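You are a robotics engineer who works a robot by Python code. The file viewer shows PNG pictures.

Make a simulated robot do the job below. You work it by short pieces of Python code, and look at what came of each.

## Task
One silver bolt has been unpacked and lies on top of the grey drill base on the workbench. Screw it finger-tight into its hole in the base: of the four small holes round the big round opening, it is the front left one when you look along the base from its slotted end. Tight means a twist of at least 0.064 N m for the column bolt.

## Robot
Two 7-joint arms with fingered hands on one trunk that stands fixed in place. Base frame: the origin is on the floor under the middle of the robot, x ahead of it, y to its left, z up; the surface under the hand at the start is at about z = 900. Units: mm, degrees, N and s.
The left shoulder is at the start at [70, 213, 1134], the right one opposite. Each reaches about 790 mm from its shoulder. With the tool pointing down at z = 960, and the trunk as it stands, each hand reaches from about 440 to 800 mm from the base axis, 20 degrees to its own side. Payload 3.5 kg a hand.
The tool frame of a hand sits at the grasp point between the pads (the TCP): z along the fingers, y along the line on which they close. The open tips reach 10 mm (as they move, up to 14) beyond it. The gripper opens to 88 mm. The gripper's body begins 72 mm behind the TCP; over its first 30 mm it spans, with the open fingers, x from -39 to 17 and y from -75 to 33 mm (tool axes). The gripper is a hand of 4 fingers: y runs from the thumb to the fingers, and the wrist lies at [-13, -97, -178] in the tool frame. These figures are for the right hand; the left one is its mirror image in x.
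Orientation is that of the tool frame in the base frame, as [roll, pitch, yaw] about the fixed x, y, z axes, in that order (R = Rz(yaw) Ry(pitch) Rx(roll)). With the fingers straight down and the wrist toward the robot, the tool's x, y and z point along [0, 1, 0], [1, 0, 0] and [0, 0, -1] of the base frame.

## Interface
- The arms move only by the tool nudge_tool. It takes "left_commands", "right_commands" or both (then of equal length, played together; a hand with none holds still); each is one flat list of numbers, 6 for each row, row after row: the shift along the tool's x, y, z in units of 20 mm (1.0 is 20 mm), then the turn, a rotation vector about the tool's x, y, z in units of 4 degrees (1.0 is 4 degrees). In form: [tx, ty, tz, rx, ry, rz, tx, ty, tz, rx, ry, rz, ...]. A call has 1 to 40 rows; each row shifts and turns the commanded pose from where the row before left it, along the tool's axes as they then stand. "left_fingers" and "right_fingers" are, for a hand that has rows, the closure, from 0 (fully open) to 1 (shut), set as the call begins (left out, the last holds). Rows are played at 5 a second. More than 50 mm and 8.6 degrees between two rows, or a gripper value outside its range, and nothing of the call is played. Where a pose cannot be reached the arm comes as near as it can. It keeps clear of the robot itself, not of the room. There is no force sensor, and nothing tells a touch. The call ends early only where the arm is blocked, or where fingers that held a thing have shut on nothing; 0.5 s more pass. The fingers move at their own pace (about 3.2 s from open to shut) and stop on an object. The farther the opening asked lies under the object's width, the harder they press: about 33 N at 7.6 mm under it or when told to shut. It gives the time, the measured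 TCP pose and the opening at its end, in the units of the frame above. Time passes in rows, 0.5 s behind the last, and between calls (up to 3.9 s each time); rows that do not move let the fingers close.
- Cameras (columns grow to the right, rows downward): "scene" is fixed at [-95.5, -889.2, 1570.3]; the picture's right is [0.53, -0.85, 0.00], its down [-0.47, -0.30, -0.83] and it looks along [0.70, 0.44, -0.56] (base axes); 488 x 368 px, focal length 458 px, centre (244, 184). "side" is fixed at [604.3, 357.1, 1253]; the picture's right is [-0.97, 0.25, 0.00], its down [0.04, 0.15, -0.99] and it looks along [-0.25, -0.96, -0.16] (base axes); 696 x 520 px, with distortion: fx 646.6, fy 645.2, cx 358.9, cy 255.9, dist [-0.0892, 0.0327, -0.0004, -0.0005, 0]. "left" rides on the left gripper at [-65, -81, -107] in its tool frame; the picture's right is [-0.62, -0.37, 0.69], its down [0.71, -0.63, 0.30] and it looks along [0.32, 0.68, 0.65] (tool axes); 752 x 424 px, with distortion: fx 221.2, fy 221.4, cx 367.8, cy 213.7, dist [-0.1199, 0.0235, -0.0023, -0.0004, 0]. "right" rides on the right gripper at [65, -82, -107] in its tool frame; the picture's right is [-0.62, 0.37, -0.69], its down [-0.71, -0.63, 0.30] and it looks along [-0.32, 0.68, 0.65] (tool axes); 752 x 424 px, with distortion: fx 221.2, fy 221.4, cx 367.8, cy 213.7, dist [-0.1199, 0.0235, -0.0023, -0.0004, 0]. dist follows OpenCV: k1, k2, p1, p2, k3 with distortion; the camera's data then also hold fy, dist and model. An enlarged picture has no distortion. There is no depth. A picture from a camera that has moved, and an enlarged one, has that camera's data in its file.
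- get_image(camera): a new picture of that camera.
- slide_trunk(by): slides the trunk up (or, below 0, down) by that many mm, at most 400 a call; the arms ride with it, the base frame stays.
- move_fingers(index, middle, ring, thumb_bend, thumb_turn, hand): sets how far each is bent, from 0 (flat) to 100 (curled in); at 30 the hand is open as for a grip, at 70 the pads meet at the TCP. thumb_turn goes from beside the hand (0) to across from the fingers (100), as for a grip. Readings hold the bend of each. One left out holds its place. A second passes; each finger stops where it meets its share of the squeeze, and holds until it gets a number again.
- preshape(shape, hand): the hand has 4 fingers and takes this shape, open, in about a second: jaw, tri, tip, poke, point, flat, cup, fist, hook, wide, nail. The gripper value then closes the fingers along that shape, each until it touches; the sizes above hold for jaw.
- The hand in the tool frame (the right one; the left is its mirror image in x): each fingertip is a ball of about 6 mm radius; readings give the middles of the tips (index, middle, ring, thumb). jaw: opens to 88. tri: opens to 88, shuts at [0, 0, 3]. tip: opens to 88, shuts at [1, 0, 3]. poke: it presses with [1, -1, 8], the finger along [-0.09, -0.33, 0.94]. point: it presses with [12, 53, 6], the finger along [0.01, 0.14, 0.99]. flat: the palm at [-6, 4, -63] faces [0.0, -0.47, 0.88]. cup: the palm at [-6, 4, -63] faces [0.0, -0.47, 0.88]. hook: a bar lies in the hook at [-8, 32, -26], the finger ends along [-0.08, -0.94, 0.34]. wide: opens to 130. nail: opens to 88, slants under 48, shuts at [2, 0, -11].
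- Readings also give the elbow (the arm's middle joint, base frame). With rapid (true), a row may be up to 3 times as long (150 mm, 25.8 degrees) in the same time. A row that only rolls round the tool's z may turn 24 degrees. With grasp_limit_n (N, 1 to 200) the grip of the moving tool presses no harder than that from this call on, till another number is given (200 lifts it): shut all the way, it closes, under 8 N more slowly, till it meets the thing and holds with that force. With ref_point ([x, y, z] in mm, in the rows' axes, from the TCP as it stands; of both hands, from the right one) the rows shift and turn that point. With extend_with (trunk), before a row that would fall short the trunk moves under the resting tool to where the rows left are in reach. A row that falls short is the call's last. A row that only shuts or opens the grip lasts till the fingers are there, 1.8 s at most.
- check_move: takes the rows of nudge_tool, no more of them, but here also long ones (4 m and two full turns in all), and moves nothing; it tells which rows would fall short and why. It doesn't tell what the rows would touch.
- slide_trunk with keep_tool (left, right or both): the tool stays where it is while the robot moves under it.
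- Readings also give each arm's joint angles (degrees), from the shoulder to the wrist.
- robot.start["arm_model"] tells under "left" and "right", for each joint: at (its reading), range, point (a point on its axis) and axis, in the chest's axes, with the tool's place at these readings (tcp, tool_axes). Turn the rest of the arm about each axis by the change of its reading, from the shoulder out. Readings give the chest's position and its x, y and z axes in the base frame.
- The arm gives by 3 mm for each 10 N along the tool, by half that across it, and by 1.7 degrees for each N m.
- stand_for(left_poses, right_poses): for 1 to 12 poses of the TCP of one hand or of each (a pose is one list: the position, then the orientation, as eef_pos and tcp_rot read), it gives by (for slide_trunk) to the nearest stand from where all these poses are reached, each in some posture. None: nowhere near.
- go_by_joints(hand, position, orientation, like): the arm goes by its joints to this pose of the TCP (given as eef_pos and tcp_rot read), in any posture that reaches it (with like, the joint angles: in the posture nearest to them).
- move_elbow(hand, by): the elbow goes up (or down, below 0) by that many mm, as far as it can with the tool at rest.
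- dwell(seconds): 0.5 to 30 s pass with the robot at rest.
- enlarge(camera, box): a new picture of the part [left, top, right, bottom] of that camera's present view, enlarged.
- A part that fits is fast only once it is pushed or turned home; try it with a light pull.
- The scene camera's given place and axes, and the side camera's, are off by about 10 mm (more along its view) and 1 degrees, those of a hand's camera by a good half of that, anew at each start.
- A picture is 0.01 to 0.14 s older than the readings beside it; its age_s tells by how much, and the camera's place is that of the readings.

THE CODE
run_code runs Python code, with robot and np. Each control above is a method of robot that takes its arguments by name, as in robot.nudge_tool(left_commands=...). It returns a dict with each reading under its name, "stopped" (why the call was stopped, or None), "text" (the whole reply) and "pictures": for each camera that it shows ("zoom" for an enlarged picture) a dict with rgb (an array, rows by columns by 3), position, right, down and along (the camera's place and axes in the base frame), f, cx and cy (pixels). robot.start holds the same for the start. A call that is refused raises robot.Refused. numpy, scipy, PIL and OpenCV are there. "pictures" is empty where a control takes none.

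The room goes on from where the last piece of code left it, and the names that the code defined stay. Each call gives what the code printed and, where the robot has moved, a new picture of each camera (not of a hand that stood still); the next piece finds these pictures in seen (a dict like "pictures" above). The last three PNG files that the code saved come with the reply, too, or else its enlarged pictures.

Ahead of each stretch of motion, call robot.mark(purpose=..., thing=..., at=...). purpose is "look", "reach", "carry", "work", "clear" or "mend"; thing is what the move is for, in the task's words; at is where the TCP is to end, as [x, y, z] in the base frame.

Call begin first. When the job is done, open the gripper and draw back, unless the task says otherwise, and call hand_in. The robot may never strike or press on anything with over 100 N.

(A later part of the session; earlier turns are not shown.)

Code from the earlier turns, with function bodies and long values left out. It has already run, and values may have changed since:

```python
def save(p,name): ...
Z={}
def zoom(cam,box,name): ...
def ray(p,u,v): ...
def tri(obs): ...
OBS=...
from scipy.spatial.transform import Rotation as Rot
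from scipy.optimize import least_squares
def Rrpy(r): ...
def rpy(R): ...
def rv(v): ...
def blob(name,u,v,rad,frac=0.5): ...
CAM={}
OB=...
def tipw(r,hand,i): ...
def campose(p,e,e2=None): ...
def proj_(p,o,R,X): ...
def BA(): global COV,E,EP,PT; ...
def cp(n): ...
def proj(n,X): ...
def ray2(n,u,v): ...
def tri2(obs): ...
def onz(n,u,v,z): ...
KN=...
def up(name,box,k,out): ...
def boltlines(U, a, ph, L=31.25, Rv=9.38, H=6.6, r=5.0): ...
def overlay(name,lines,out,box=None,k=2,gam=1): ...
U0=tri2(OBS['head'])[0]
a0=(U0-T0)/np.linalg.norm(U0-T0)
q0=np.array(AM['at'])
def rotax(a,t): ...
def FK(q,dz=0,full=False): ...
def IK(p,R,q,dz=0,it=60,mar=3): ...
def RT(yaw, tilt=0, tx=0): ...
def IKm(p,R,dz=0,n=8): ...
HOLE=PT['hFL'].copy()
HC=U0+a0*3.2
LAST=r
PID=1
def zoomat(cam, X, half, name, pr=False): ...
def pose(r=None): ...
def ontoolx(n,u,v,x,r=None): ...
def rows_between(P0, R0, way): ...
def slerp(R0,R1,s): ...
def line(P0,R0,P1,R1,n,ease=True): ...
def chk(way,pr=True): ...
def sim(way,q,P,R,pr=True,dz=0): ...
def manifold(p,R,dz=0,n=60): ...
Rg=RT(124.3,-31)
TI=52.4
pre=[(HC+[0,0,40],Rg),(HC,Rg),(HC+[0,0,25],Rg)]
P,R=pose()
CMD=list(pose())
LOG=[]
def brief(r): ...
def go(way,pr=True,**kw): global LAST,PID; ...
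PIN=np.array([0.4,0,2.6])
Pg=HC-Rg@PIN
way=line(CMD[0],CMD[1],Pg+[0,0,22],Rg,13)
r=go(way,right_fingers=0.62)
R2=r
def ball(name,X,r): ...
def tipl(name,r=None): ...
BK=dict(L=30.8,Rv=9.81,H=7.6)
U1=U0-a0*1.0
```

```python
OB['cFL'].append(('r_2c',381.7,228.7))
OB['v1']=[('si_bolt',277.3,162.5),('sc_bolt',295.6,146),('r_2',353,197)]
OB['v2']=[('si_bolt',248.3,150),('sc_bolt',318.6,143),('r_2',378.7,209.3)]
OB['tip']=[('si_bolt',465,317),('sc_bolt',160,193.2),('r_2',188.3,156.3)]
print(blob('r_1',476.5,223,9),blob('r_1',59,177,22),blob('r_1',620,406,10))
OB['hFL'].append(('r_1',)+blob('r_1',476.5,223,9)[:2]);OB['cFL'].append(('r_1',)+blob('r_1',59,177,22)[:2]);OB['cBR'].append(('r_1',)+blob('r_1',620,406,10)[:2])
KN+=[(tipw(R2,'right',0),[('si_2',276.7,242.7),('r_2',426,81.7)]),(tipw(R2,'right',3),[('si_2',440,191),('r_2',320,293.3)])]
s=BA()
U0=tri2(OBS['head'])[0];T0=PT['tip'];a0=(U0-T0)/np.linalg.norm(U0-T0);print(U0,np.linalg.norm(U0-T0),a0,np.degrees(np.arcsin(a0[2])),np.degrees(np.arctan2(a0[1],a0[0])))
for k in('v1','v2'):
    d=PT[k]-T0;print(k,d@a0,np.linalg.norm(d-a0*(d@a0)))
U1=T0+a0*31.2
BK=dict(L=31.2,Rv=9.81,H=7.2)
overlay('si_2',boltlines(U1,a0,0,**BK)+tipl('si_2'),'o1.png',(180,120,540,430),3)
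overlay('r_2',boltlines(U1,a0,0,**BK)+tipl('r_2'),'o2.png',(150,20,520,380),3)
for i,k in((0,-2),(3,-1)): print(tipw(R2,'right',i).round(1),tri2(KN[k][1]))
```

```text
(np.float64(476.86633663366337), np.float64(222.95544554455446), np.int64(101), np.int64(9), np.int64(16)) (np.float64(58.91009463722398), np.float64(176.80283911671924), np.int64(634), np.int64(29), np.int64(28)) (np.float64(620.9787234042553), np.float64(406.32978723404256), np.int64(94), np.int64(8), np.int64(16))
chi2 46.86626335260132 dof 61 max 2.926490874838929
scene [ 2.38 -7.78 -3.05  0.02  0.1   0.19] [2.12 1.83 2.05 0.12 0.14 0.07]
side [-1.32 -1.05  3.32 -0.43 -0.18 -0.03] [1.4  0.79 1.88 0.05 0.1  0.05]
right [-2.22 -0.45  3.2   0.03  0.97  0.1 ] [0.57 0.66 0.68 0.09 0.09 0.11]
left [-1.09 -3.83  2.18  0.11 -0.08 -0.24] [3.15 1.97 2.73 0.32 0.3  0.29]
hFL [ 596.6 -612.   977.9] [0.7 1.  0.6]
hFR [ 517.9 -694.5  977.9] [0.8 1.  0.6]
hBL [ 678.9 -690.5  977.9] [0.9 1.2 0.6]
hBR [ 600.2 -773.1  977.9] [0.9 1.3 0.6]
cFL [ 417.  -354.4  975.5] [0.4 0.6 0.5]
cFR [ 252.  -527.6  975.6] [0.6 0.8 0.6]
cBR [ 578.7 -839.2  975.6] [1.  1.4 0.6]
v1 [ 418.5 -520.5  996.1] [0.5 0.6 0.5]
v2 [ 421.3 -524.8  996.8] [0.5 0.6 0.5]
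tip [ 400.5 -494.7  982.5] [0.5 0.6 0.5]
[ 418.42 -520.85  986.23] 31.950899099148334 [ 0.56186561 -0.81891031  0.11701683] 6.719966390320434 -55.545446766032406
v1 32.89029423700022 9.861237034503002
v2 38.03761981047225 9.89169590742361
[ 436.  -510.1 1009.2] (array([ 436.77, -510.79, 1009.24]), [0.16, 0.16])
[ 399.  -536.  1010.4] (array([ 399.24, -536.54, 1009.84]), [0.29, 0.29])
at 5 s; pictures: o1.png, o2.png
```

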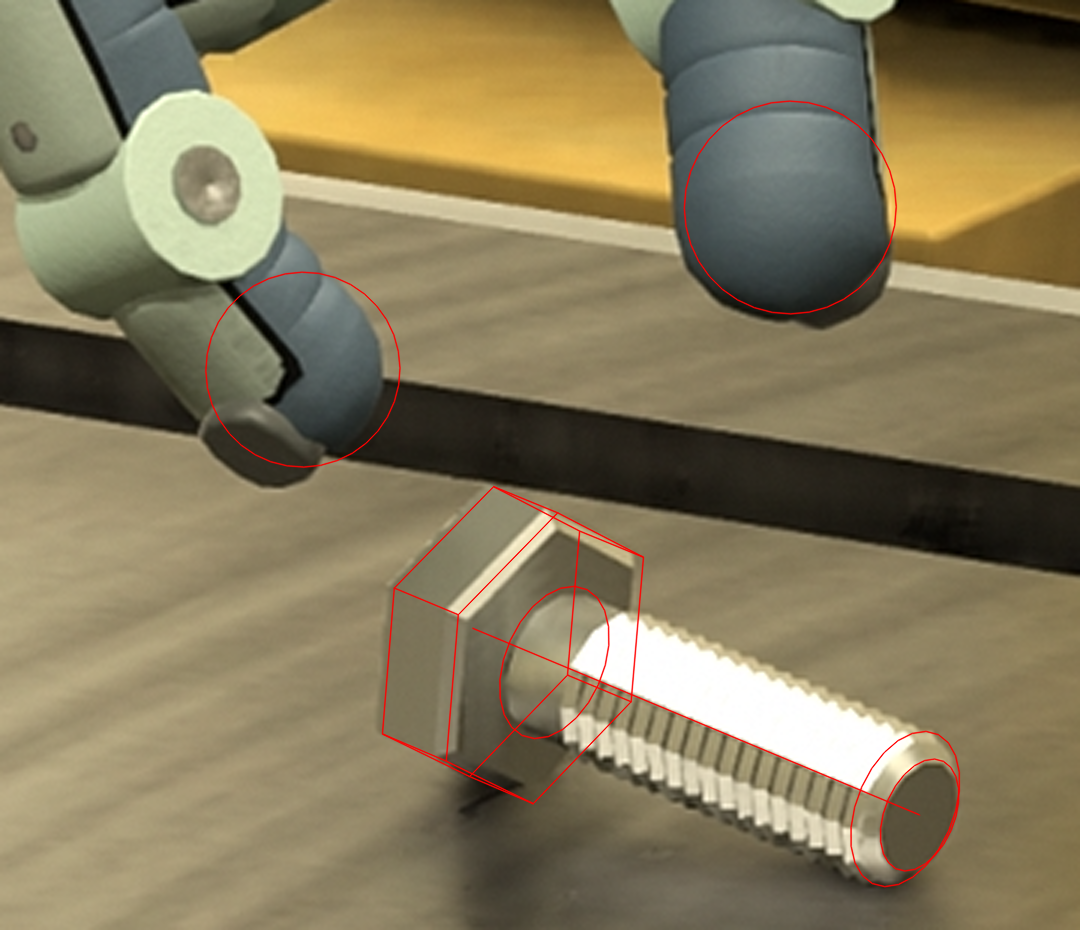

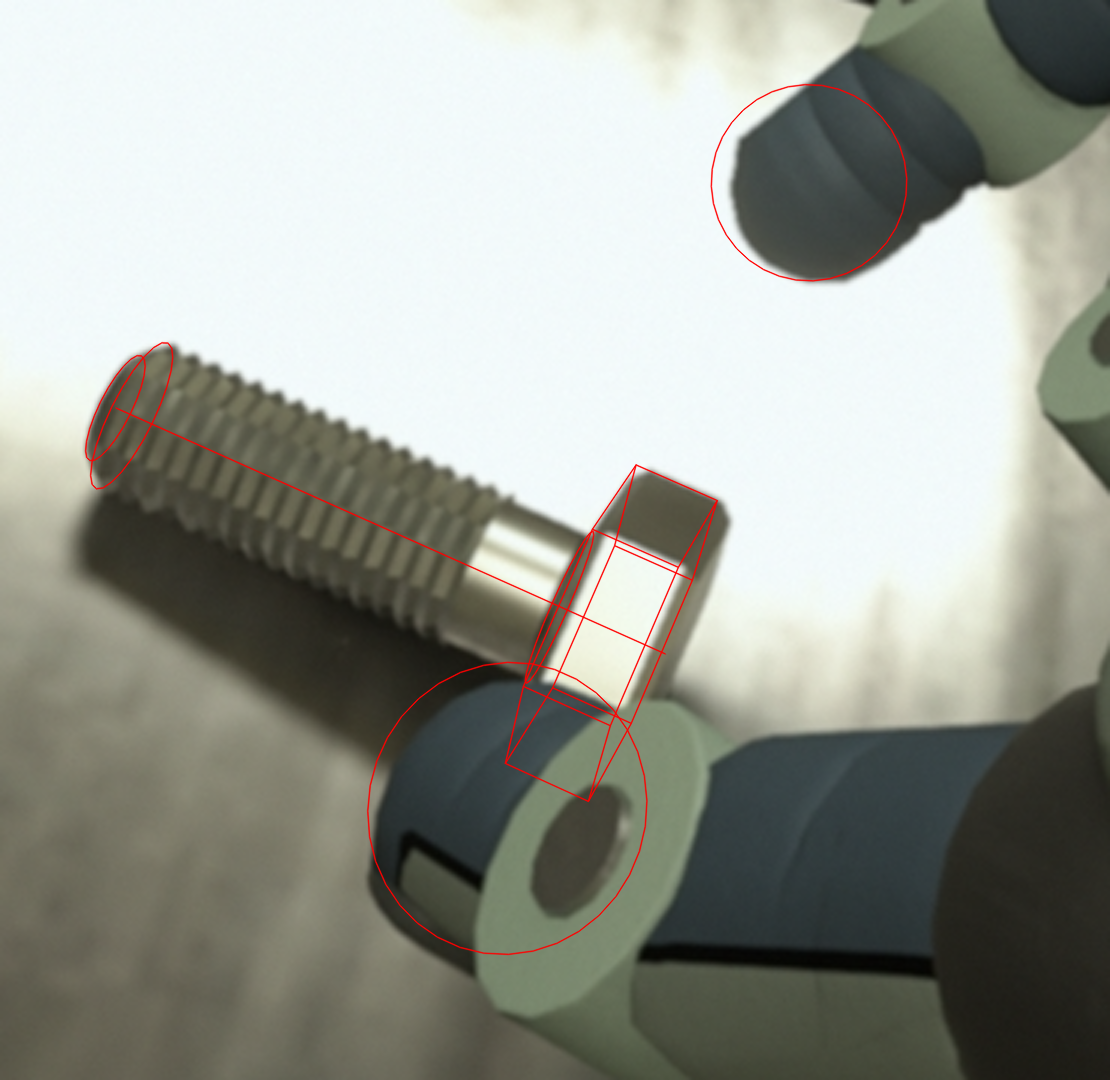

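```python
BK=dict(L=31.8,Rv=9.81,H=7.1);U1=T0+a0*31.8;HC=T0+a0*35.4;HOLE=PT['hFL'].copy()
way=line(CMD[0],CMD[1],CMD[0]+[1.8,-0.4,-22.6],CMD[1],4)
chk(way)
r=go(way,right_fingers=0.70);R3=r
zoomat('side',HC+[0,0,5],30,'si_3');zoomat('right',HC,60,'r_3')
overlay('si_3',boltlines(U1,a0,0,**BK)+tipl('si_3'),'o1.png',None,2)
overlay('r_3',boltlines(U1,a0,0,**BK)+tipl('r_3'),'o2.png',None,2)
print(HC,tipw(r,'right',0),tipw(r,'right',3))
```

```text
every row is in reach
t 6.2 stop None pos [423.2, -523.1, 991.3] rot [179.9, -30.9, 124.3] w 24.4
  tips [0.5, 19.4, 4.0] [0.4, -19.8, 2.9] bend [57.0, 93.0, 95.0, 59.0, 100.0] q [126.9, 67.3, 7.2, 43.9, -40.8, -90.9, -32.7] chest [2.2, -4.1, 1134.1]
  err [-0.4  1.1  3.2] [-0.03 -0.13 -0.05]
[ 420.35793118 -523.6745043   986.63360285] [ 437.84250376 -510.1266789   988.15356977] [ 405.80480149 -532.72646638  988.98737948]
at 6 s; pictures: scene, right, side, r_3.png, o1.png, o2.png
```

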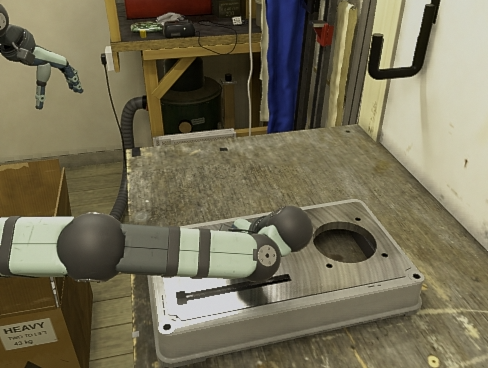

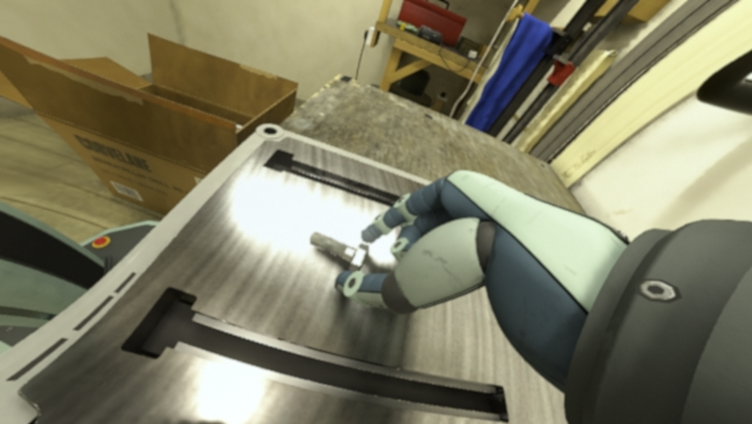

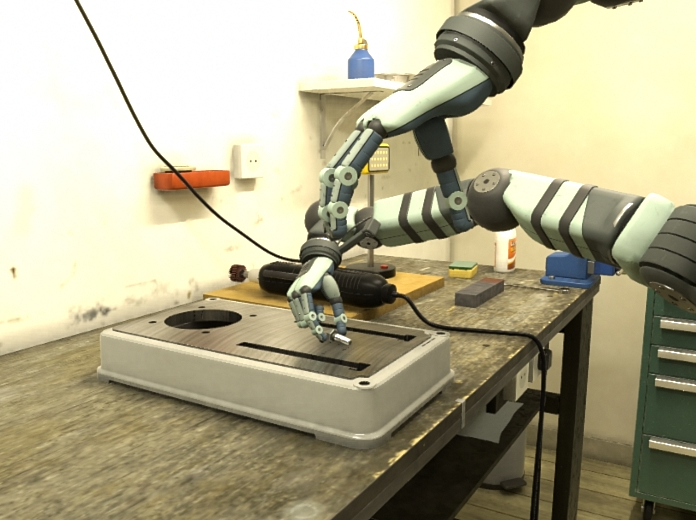

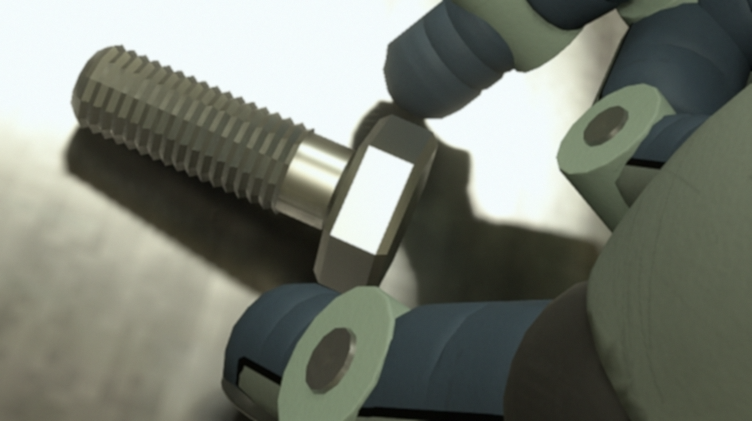

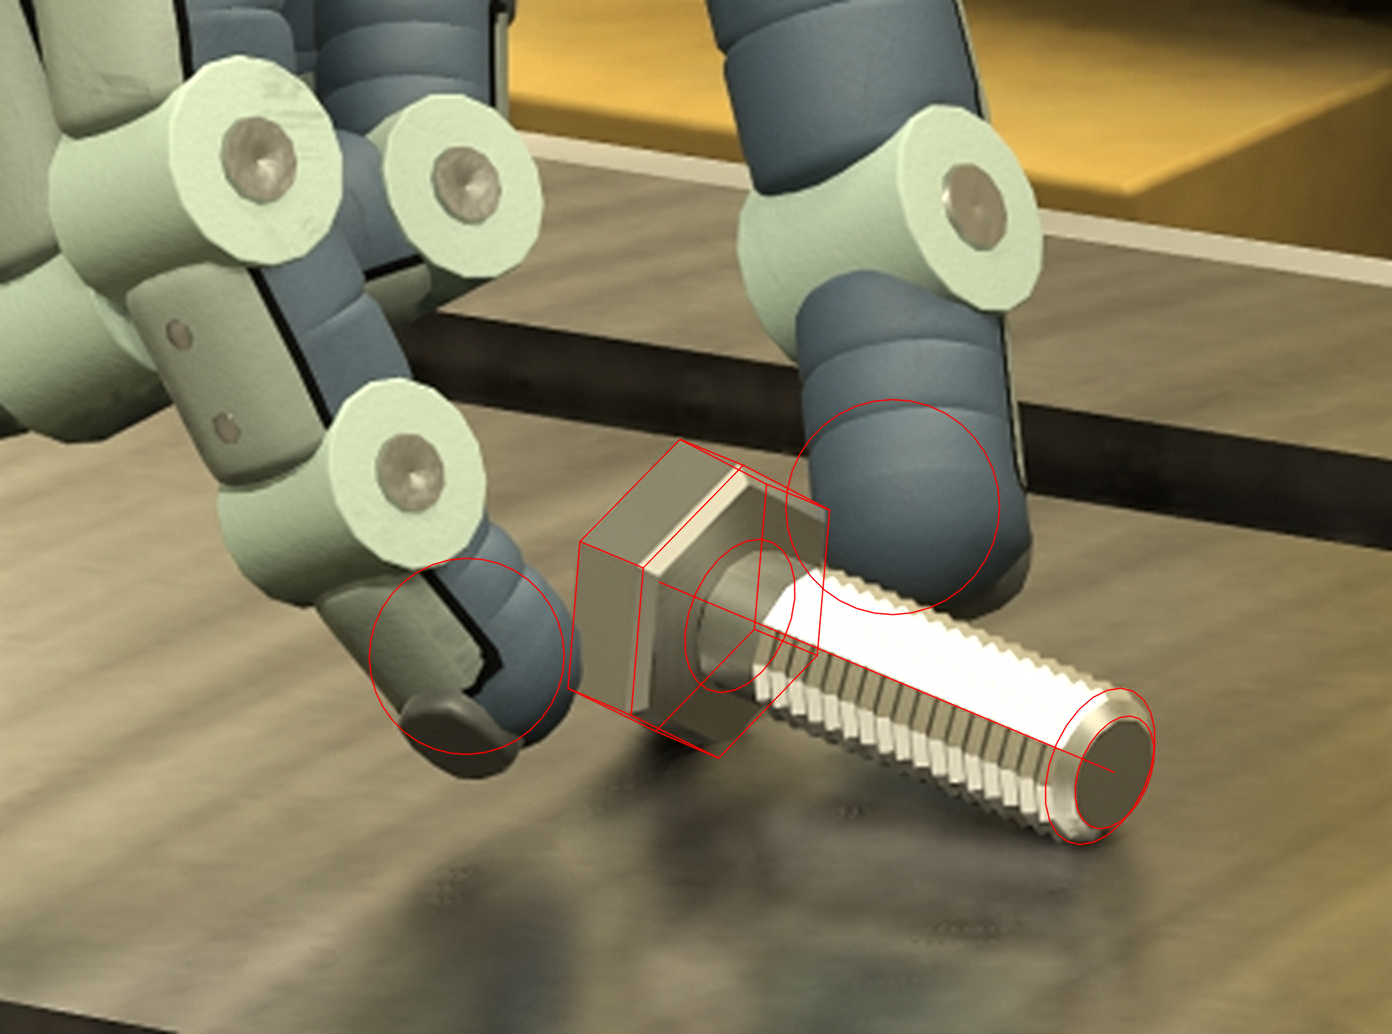

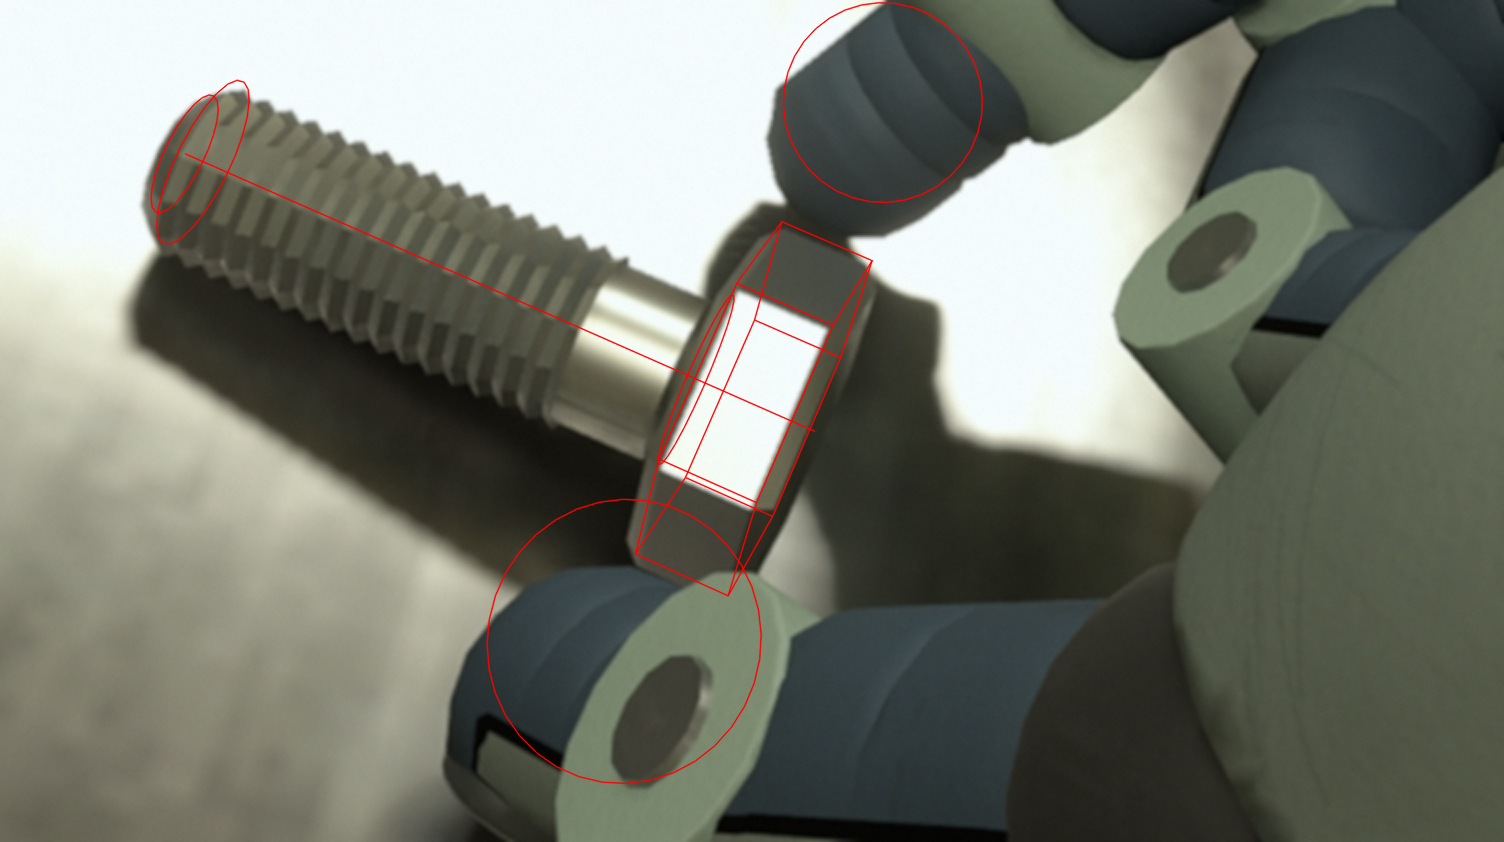

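```python
ti=tri2([('si_3',244,328.5),('r_3',432.5,71)]);tt=tri2([('si_3',459,256),('r_3',296,355)])
print(ti,tt)
ey=np.cross([0,0,1],a0);ey/=np.linalg.norm(ey);ez=np.cross(a0,ey)
for t in(ti,tt): print(((t[0]-HC)@np.array([a0,ey,ez]).T).round(2))
```

```text
(array([ 435.96, -511.79,  987.36]), [0.25, 0.25]) (array([ 403.34, -534.88,  987.76]), [0.34, 0.34])
[-0.88 19.59  0.84]
[ -0.25 -20.37   1.16]
at 6 s; pictures: none, as the robot has not moved
```

```python
P1=CMD[0]+0.5*a0-0.8*ez
r=go([(P1,CMD[1])]*5,right_fingers=1.0,grasp_limit_n=10);R4=r
zoomat('side',HC+[0,0,5],30,'si_4');zoomat('right',HC,60,'r_4')
overlay('si_4',boltlines(U1,a0,0,**BK)+tipl('si_4'),'o1.png',None,2)
overlay('r_4',boltlines(U1,a0,0,**BK)+tipl('r_4'),'o2.png',None,2)
```

```text
t 8.1 stop None pos [422.4, -524.0, 990.8] rot [179.9, -30.9, 124.3] w 11.7
  tips [1.9, 10.9, 3.3] [0.8, -14.0, 2.7] bend [65.0, 100.0, 100.0, 64.0, 100.0] q [126.6, 67.4, 7.6, 43.6, -40.4, -91.1, -33.1] chest [2.2, -4.1, 1134.1]
  err [-1.5  0.7  3.5] [-0.03 -0.13 -0.05]
at 8 s; pictures: scene, right, side, r_4.png, o1.png, o2.png
```

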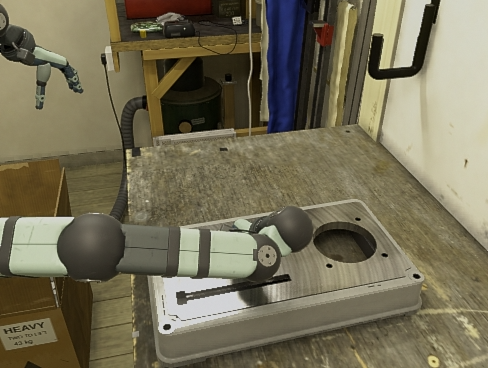

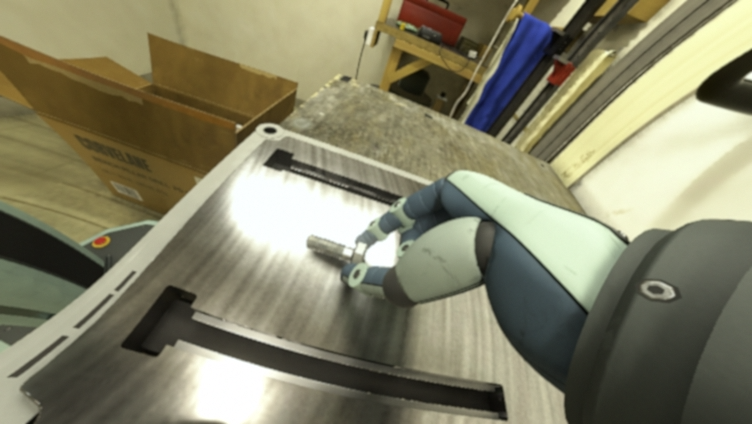

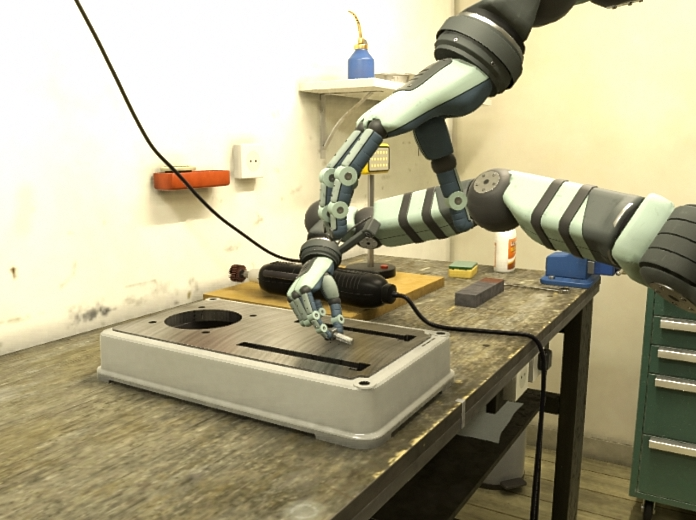

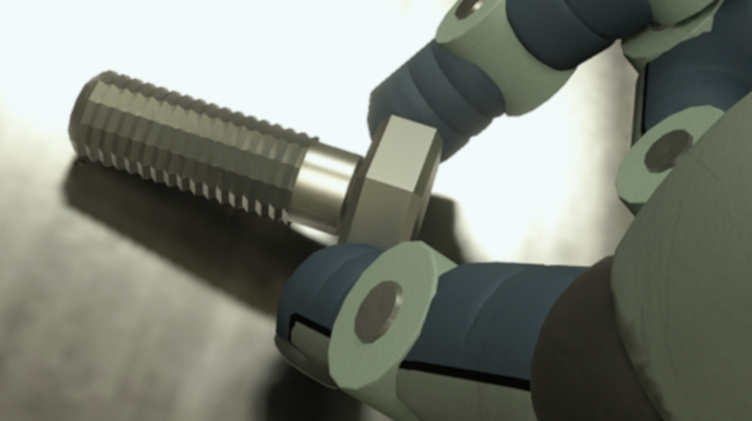

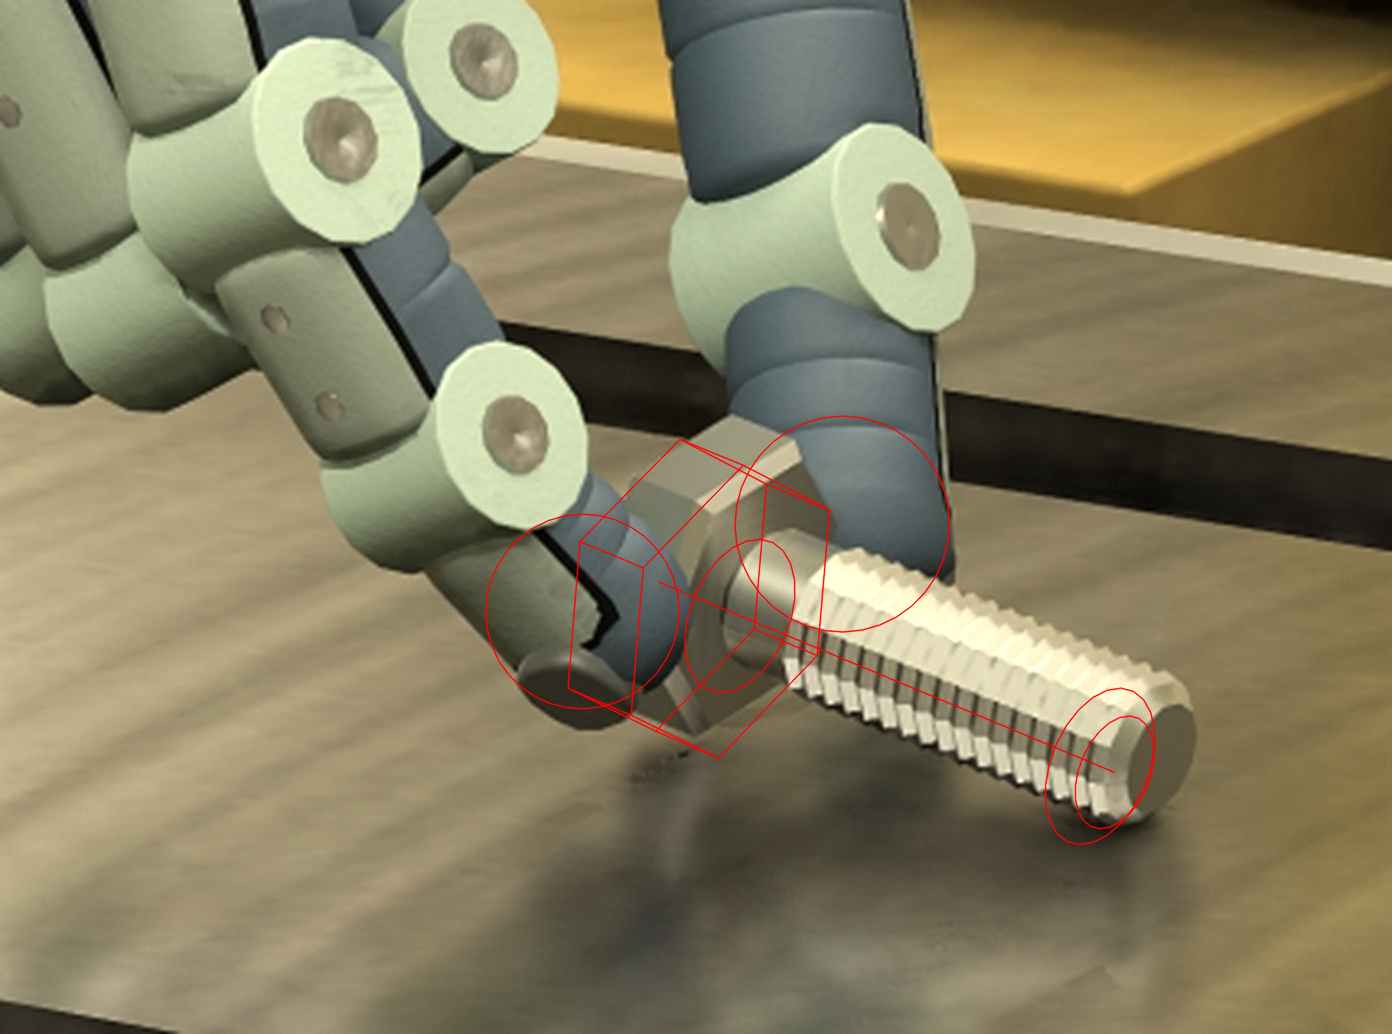

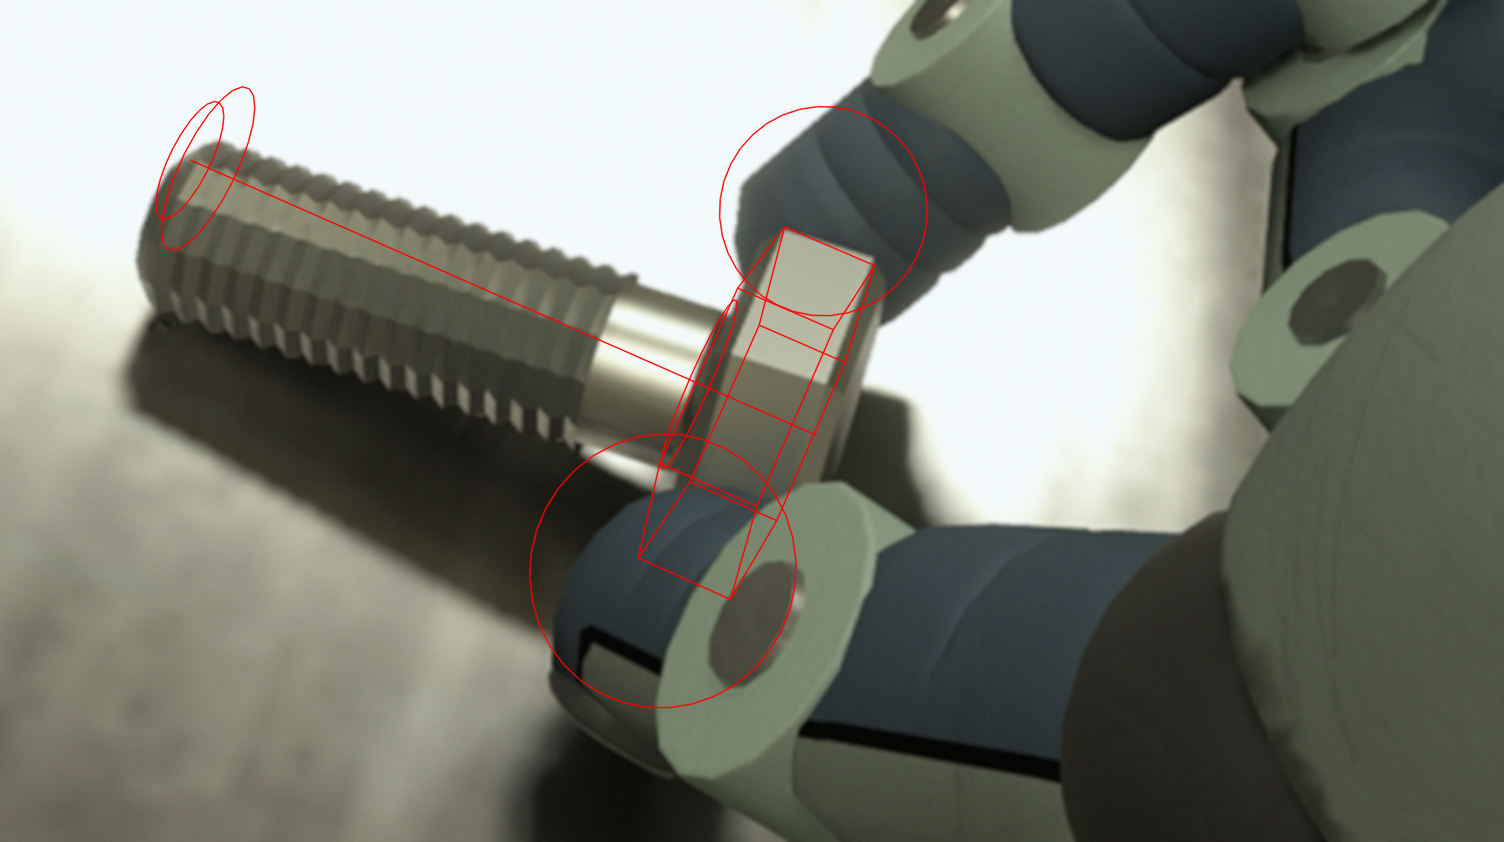

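```python
def bpt(k):
    # bolt frame: origin at the tip, z toward the head
    if k=='tip': return np.zeros(3)
    if k=='top': return np.array([0,0,38.95])
    i,s=k; t=np.radians(60*i); return np.array([9.85*np.cos(t),9.85*np.sin(t),38.05 if s else 32.9])
def fitbolt(obs,T,B,axis=(),w=0.02):
    def res(x):
        T1=T+x[:3];B1=B@rv(x[3:]);r=list(x*w)
        for n,k,u,v in obs:
            o,R=cp(n);q,d=proj_(Z[n],o,R,T1+B1@bpt(k));r+=list((q-[u,v])*d/Z[n]['f']/0.2)
        for n,u,v,rad in axis:
            o,d=ray2(n,u,v);nn=np.cross(d,B1[:,2]);nn/=np.linalg.norm(nn);dd=(T1-o)@nn;r.append(((abs(dd)-rad) if rad else dd)/0.15)
        return np.array(r)
    s=least_squares(res,np.zeros(6));print('fit res',(s.fun[6:]*0.2).round(2))
    return T+s.x[:3],B@rv(s.x[3:])
def blines(T,B):
    ring=lambda z,R,n:np.array([T+B@[R*np.cos(t),R*np.sin(t),z] for t in np.arange(n+1)*2*np.pi/n])
    h0,h1=ring(32.9,9.85,6),ring(38.05,9.85,6)
    return [h0,h1]+[np.array([h0[i],h1[i]]) for i in range(6)]+[ring(32,4.5,24),ring(1.3,5,24),ring(0,3.5,24),np.array([T,T+B@[0,0,39]])]
B0=np.array([ez,np.cross(a0,ez),a0]).T
print(B0[:,1]@ey)
obs=[('si_4','tip',581,379.5),('si_4',(0,1),365.5,207.5),('si_4',(0,0),396,220),('si_4',(-1,1),316.5,238.5),('si_4',(-1,0),348.5,252),('si_4',(3,0),347.5,367.5),
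('r_4',(-1,0),393.5,115),('r_4',(-1,1),437.5,128.5),('r_4',(0,0),365.5,177),('r_4',(0,1),414.5,192),('r_4','tip',83.5,111)]
T4,B4=fitbolt(obs,T0,B0@rv([0,0,15]))
P,R=pose();Tt=(T4-P)@R;Bt=R.T@B4
print(T4,B4[:,2],np.degrees(Rot.from_matrix(B0.T@B4).as_rotvec()),'tool',Tt,Bt[:,2],'head',Tt+Bt[:,2]*35.5)
for o in([('si_4',297,300),('r_4',416,121)],[('si_4',422,255),('r_4',345,310)]):
    t=tri2(o);print(t,(t[0]-T4)@B4,(t[0]-P)@R)
```

```text
-1.0
fit res [-0.52 -0.29 -0.6  -0.3  -0.42 -0.27 -0.66 -0.15 -0.66 -0.23 -0.31 -0.02 -0.86  0.25 -0.72  0.35 -0.61  0.04 -0.73  0.08 -0.38  0.12]
[ 397.2336138  -497.90420164  982.43578713] [ 0.63181943 -0.75926904  0.15593182] [ 5.57630751  1.39451882 18.92298539] tool [26.37153562 -6.12879694 25.52014303] [-0.76363855  0.09519177 -0.63858805] head [-0.73763291 -2.74948918  2.85026741]
(array([ 428.56, -517.15,  989.11]), [0.18, 0.18]) [ -2.5754603  -11.54256134  35.44608054] [1.00909181 8.94441374 2.58909185]
(array([ 409.15, -533.13,  989.01]), [0.27, 0.27]) [ 5.20833497 12.36370749 35.29999134] [ -0.98407189 -16.09338371   1.4690484 ]
at 8 s; pictures: none, as the robot has not moved
```

```python
def align(a,b):
    v=np.cross(a,b);s=np.linalg.norm(v)
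    return np.eye(3) if s<1e-9 else Rot.from_rotvec(v/s*np.arctan2(s,a@b)).as_matrix()
def Rup(yaw,ax):
    R=RT(yaw,np.degrees(np.arctan2(-ax[0],-ax[2])));return align(R@ax,np.array([0,0,1.]))@R
UP=np.array([0,0,1.])
def carry(y0,n=17):
    Rh=Rup(y0,Bt[:,2]);Ph=HOLE+8*UP-Rh@Tt-np.array([-1.5,0.6,2.5])
    P0,R0=CMD;way=[(P0+5*UP,R0),(P0+13*UP,R0)]
    for k in range(1,n+1):
        u=k/n;s=0.3*u+0.7*(3*u*u-2*u**3)
        p=P0+(Ph-P0)*s
        z0=P0[2]+13;p[2]=(1-u)**3*z0+3*(1-u)**2*u*(z0+50)+3*(1-u)*u*u*(Ph[2]+22)+u**3*Ph[2]
        way.append((p,slerp(R0,Rh,s)))
    return way
for y0 in(155,150,140,130):
    way=carry(y0);print(y0,len(way))
    chk(way+[(HOLE-10*UP-Rup(y,Bt[:,2])@Tt,Rup(y,Bt[:,2])) for y in range(y0,40,-8)])
way=carry(145)
print([round(float((p+R@Tt)[2]-HOLE[2])) for p,R in way]);print([round(float((p+R@[65,-82,-107])[2]-HOLE[2])) for p,R in way])
print(np.abs(np.linalg.norm(np.reshape(rows_between(*CMD,way),(-1,2,3)),axis=2)).max(0)*[20,4])
ul=(PT['hBL']-PT['hFL']);ul/=np.linalg.norm(ul);vl=np.cross(UP,ul)
print('edge',(PT['cFL']-HOLE)@vl)
for y in(150,120,90,60):
    R_=Rup(y,Bt[:,2]);c=R_@(np.array([65,-82,-107])-Tt);print(y,'cam',c@ul,c@vl,c[2])
```

```text
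155 19
every row is in reach
150 19
every row is in reach
140 19
every row is in reach
130 19
every row is in reach
[6, 14, 21, 26, 30, 32, 33, 33, 32, 31, 29, 26, 24, 21, 18, 16, 12, 9, 6]
[140, 148, 155, 161, 164, 166, 165, 162, 157, 149, 140, 129, 117, 105, 93, 81, 70, 61, 53]
[15.3097375  6.5404462]
edge 62.48500917884771
150 cam -103.8119177028872 -108.34503127096845 47.90528067922693
120 cam -144.0764606945761 -41.92428891755573 47.90528067922693
90 cam -145.736206620443 35.730032794565034 47.905280679226934
60 cam -108.34642790001108 103.81052107384461 47.905280679226905
at 8 s; pictures: scene, side
```

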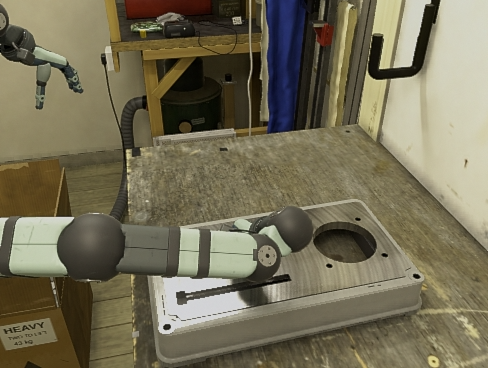

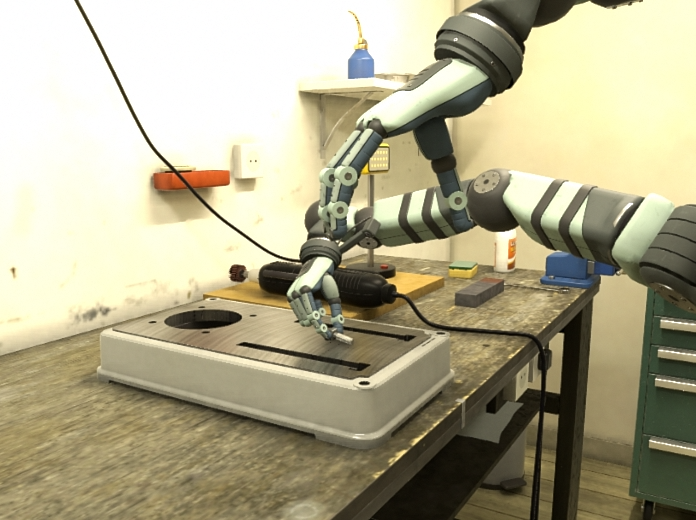

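```python
way=carry(145)
robot.mark(purpose='carry',thing='silver bolt',at=[float(x) for x in (way[-1][0]-12*UP).round(0)])
r=go(way);R5=r
X=HOLE+22*UP
zoomat('side',X,30,'si_5');zoomat('right',X,75,'r_5');zoomat('scene',X,30,'sc_5')
```

```text
t 11.4 stop stopped in row 15 (right hand): the held thing left the tool; the commanded pose is now the measured one pos [564.0, -592.7, 1036.2] rot [172.1, 34.6, 136.3] w 0.0
  tips [1.8, 5.3, 4.0] [0.3, -7.7, 2.7] bend [69.0, 93.0, 95.0, 70.0, 100.0] q [109.0, 53.8, -36.6, 8.0, -79.3, -16.2, -35.6] chest [3.3, -2.9, 1132.8]
  err [-33.4  16.2  15.8] [ 9.96 11.47 -2.58]
time: 11.4
left_eef_pos: [461.0, -91.8, 1198.4]
left_tcp_rot: [-179.9, -0.1, 90.0]
left_gripper_width: 87.6
left_shape: jaw
left_bend: [30.0, 30.0, 30.0, 30.0, 97.0]
left_fingertips: [[-4.5, 49.3, 3.0], [8.8, 49.8, 2.9], [23.2, 49.6, 0.8], [-0.1, -50.2, 1.3]]
left_joint angles: [159.3, -13.4, 61.5, 75.0, 62.2, -39.3, 0.3]
left_elbow: [184.2, 121.7, 1394.5]
right_eef_pos: [564.0, -592.7, 1036.2]
right_tcp_rot: [172.1, 34.6, 136.3]
right_gripper_width: 0.0
right_shape: tip
right_bend: [69.0, 93.0, 95.0, 70.0, 100.0]
right_fingertips: [[1.8, 5.3, 4.0], [-6.9, -2.8, -38.4], [-20.4, -6.2, -46.6], [0.3, -7.7, 2.7]]
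right_joint angles: [109.0, 53.8, -36.6, 8.0, -79.3, -16.2, -35.6]
right_elbow: [229.3, -460.9, 1164.6]
right joints allow a turn about the tool's z of: [0.0, 0.0]
trunk travel left (down, up): [-697.0, 143.0]
chest position: [3.3, -2.9, 1132.8]
chest axes: [[1.0, 0.0, -0.0028], [0.0, 1.0, 0.0026], [0.0028, -0.0026, 1.0]]
stopped in row 15 (right hand): the held thing left the tool; the commanded pose is now the measured one
at 11 s; pictures: scene, right, side, si_5.png, r_5.png, sc_5.png
```

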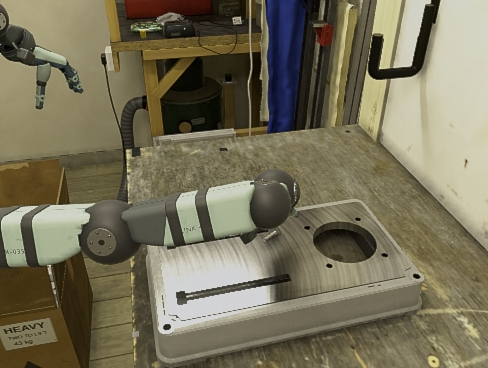

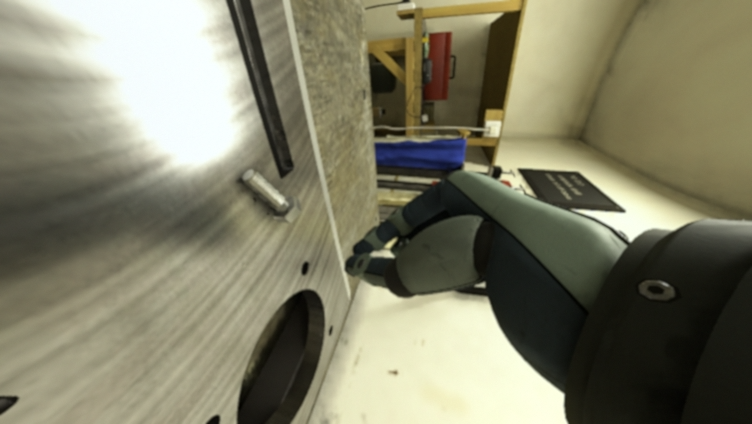

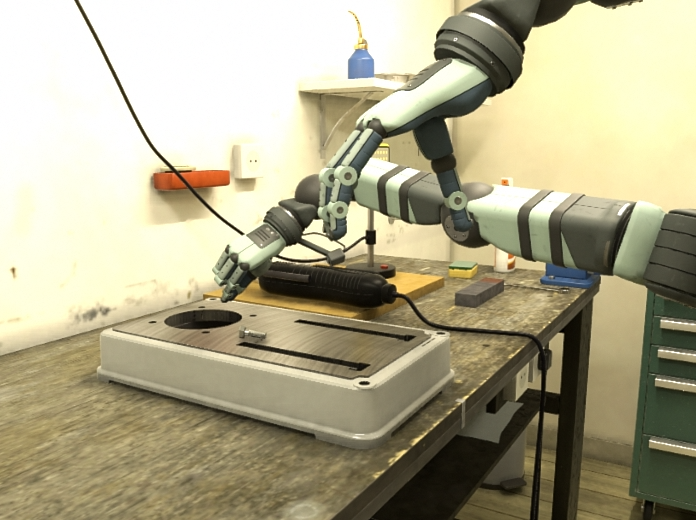

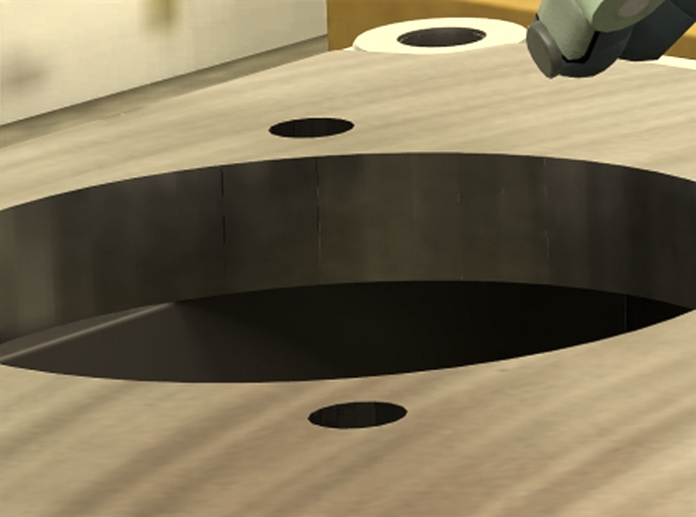

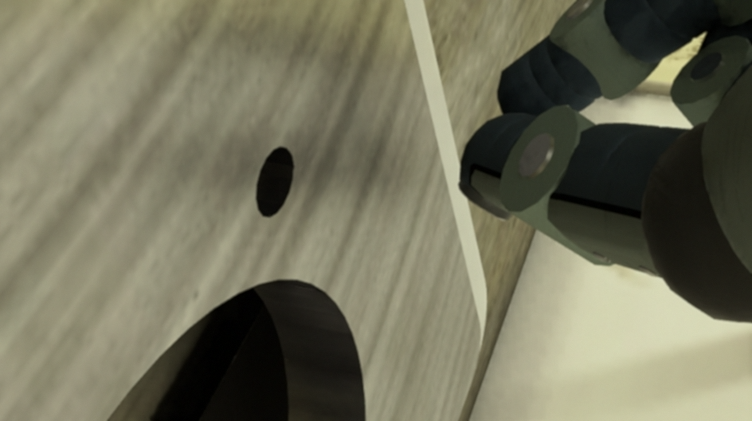

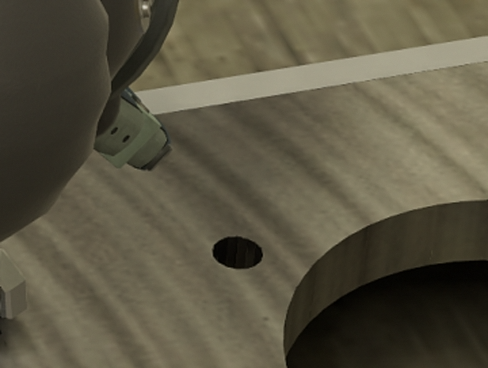

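```python
CMD=list(pose())
Z['sc_full']=robot.get_image(camera='scene')['pictures']['scene'];CAM['sc_full']=('scene',0)
X=onz('sc_full',272,235,985);print(X)
zoomat('side',X,25,'si_6');zoomat('right',X,75,'r_6');zoomat('scene',X,25,'sc_6')
```

```text
[ 531.18847211 -565.29751402  985.        ]
at 11 s; pictures: si_6.png, r_6.png, sc_6.png
```

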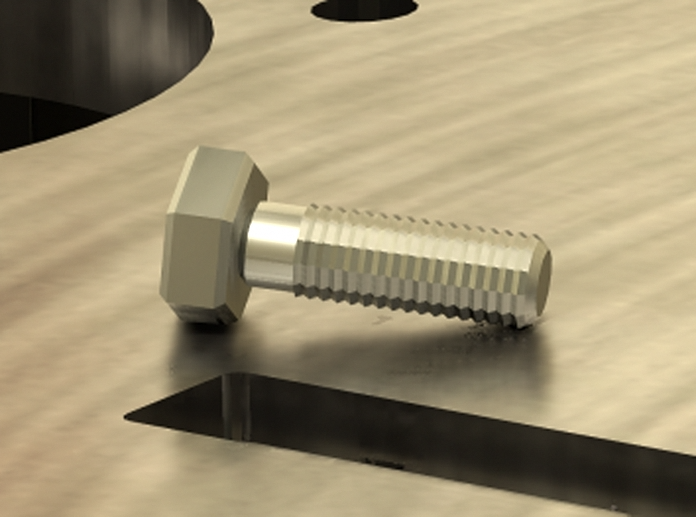

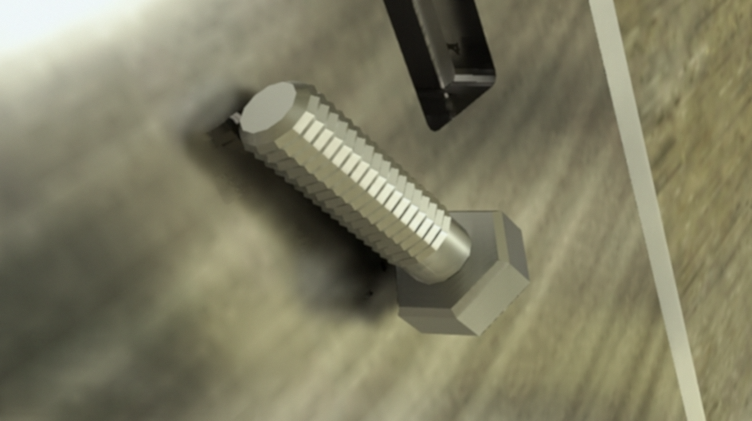

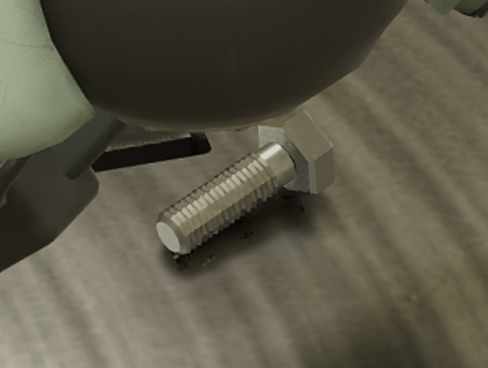

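```python
OB['hFL']+=[('r_5',)+blob('r_5',275,181,45,0.35)[:2],('si_5',)+blob('si_5',340,415,75)[:2],('sc_5',)+blob('sc_5',225,252,45,0.6)[:2]]
print(OB['hFL'][-3:])
OB['tip2']=[('si_6',544,283.5),('r_6',268,107.5),('sc_6',168.5,237)]
OB['v3']=[('si_6',245,152),('r_6',509,262),('sc_6',286,126.5)]
OB['v4']=[('si_6',200,146.5),('r_6',529,280),('sc_6',304,112)]
s=BA();HOLE=PT['hFL'].copy()
a1=np.array([1,-0.1,0.117]);a1/=np.linalg.norm(a1);ey1=np.cross(UP,a1);ey1/=np.linalg.norm(ey1);ez1=np.cross(a1,ey1)
B1=np.array([ez1,-ey1,a1]).T
obs=[(n,'tip',u,v) for n,u,v in OB['tip2']]+[(n,(0,0),u,v) for n,u,v in OB['v3']]+[(n,(0,1),u,v) for n,u,v in OB['v4']]
obs+=[('si_6',(-1,1),175,213),('si_6',(-1,0),220,220),('si_6',(-2,1),167,302),('si_6',(-2,0),213,309),('r_6',(1,0),453,313),('r_6',(1,1),477,334),('r_6',(2,0),399,314),('r_6',(-1,0),501,211),('sc_6',(1,0),315,160),('sc_6',(1,1),333,146),('sc_6',(2,0),317,194)]
T6,B6=fitbolt(obs,PT['tip2'],B1)
a6=B6[:,2];print(T6,a6,np.degrees(np.arcsin(a6[2])),np.degrees(np.arctan2(a6[1],a6[0])),'phase',np.degrees(np.arcsin(B6[2,1])),'head',T6+35.4*a6)
overlay('si_6',blines(T6,B6),'o1.png',None,2);overlay('r_6',blines(T6,B6),'o2.png',None,2)
zoom('side',[200,180,360,300],'si_7');CAM['si_7']=('side',0)
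```

```text
[('r_5', np.float64(274.92012161415147), np.float64(181.75815367606413)), ('si_5', np.float64(357.560531496063), np.float64(415.17667322834643)), ('sc_5', np.float64(237.85108024691357), np.float64(252.77623456790124))]
chi2 72.7528302367175 dof 76 max 3.1439432633049558
scene [ 1.58 -7.68 -2.56  0.01  0.15  0.22] [1.81 1.7  1.52 0.11 0.12 0.06]
side [-1.81 -0.73  4.63 -0.42 -0.13 -0.02] [1.22 0.73 1.49 0.04 0.09 0.05]
right [-2.49 -0.12  3.55  0.03  1.01  0.17] [0.47 0.55 0.53 0.09 0.08 0.09]
left [-1.07 -3.83  2.07  0.11 -0.08 -0.24] [3.15 1.97 2.73 0.32 0.3  0.29]
hFL [ 595.9 -612.3  977.8] [0.6 0.6 0.5]
hFR [ 517.3 -694.4  977.8] [0.6 0.7 0.5]
hBL [ 678.1 -690.6  977.8] [0.7 0.8 0.5]
hBR [ 599.5 -773.   977.8] [0.7 0.9 0.5]
cFL [ 416.9 -354.5  975.5] [0.4 0.5 0.5]
cFR [ 251.9 -527.4  975.5] [0.6 0.6 0.5]
cBR [ 577.9 -839.   975.5] [0.8 1.  0.5]
v1 [ 418.2 -520.5  996.1] [0.4 0.5 0.4]
v2 [ 421.  -524.7  996.7] [0.4 0.5 0.4]
tip [ 400.3 -494.6  982.4] [0.4 0.5 0.5]
tip2 [ 510.7 -559.3  982.4] [0.5 0.5 0.5]
v3 [ 540.5 -569.3  995.8] [0.5 0.5 0.4]
v4 [ 545.2 -570.7  996.4] [0.5 0.5 0.4]
fit res [ 0.01  0.02 -0.05 -0.21  0.06  0.25  0.11  0.07  0.05  0.01 -0.14 -0.65 -0.2  -0.03  0.2   0.19 -0.08 -0.21 -0.15 -0.    0.2  -0.05 -0.16  0.13
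  0.07  0.08  0.37  0.54  0.25  0.14 -0.26 -0.02  0.09 -0.39 -0.06  0.28  0.    0.58 -0.1   0.28]
[ 510.67230647 -559.10741785  982.3077248 ] [ 0.94192147 -0.31504317  0.116326  ] 6.680112597056403 -18.493470984309237 phase -0.5560171915120891 head [ 544.01632665 -570.25994606  986.42566519]
si_7 (517, 696, 3) {'position': array([ 604.3,  357.1, 1253. ]), 'right': array([-0.9681,  0.2506,  0.    ]), 'down': array([ 0.0399,  0.1541, -0.9872]), 'along': array([-0.2474, -0.9557, -0.1592]), 'f': 2763.3, 'cx': 687.1, 'cy': 327.0, 'age_s': 0.096}
at 11 s; pictures: o1.png, o2.png, si_7.png
```

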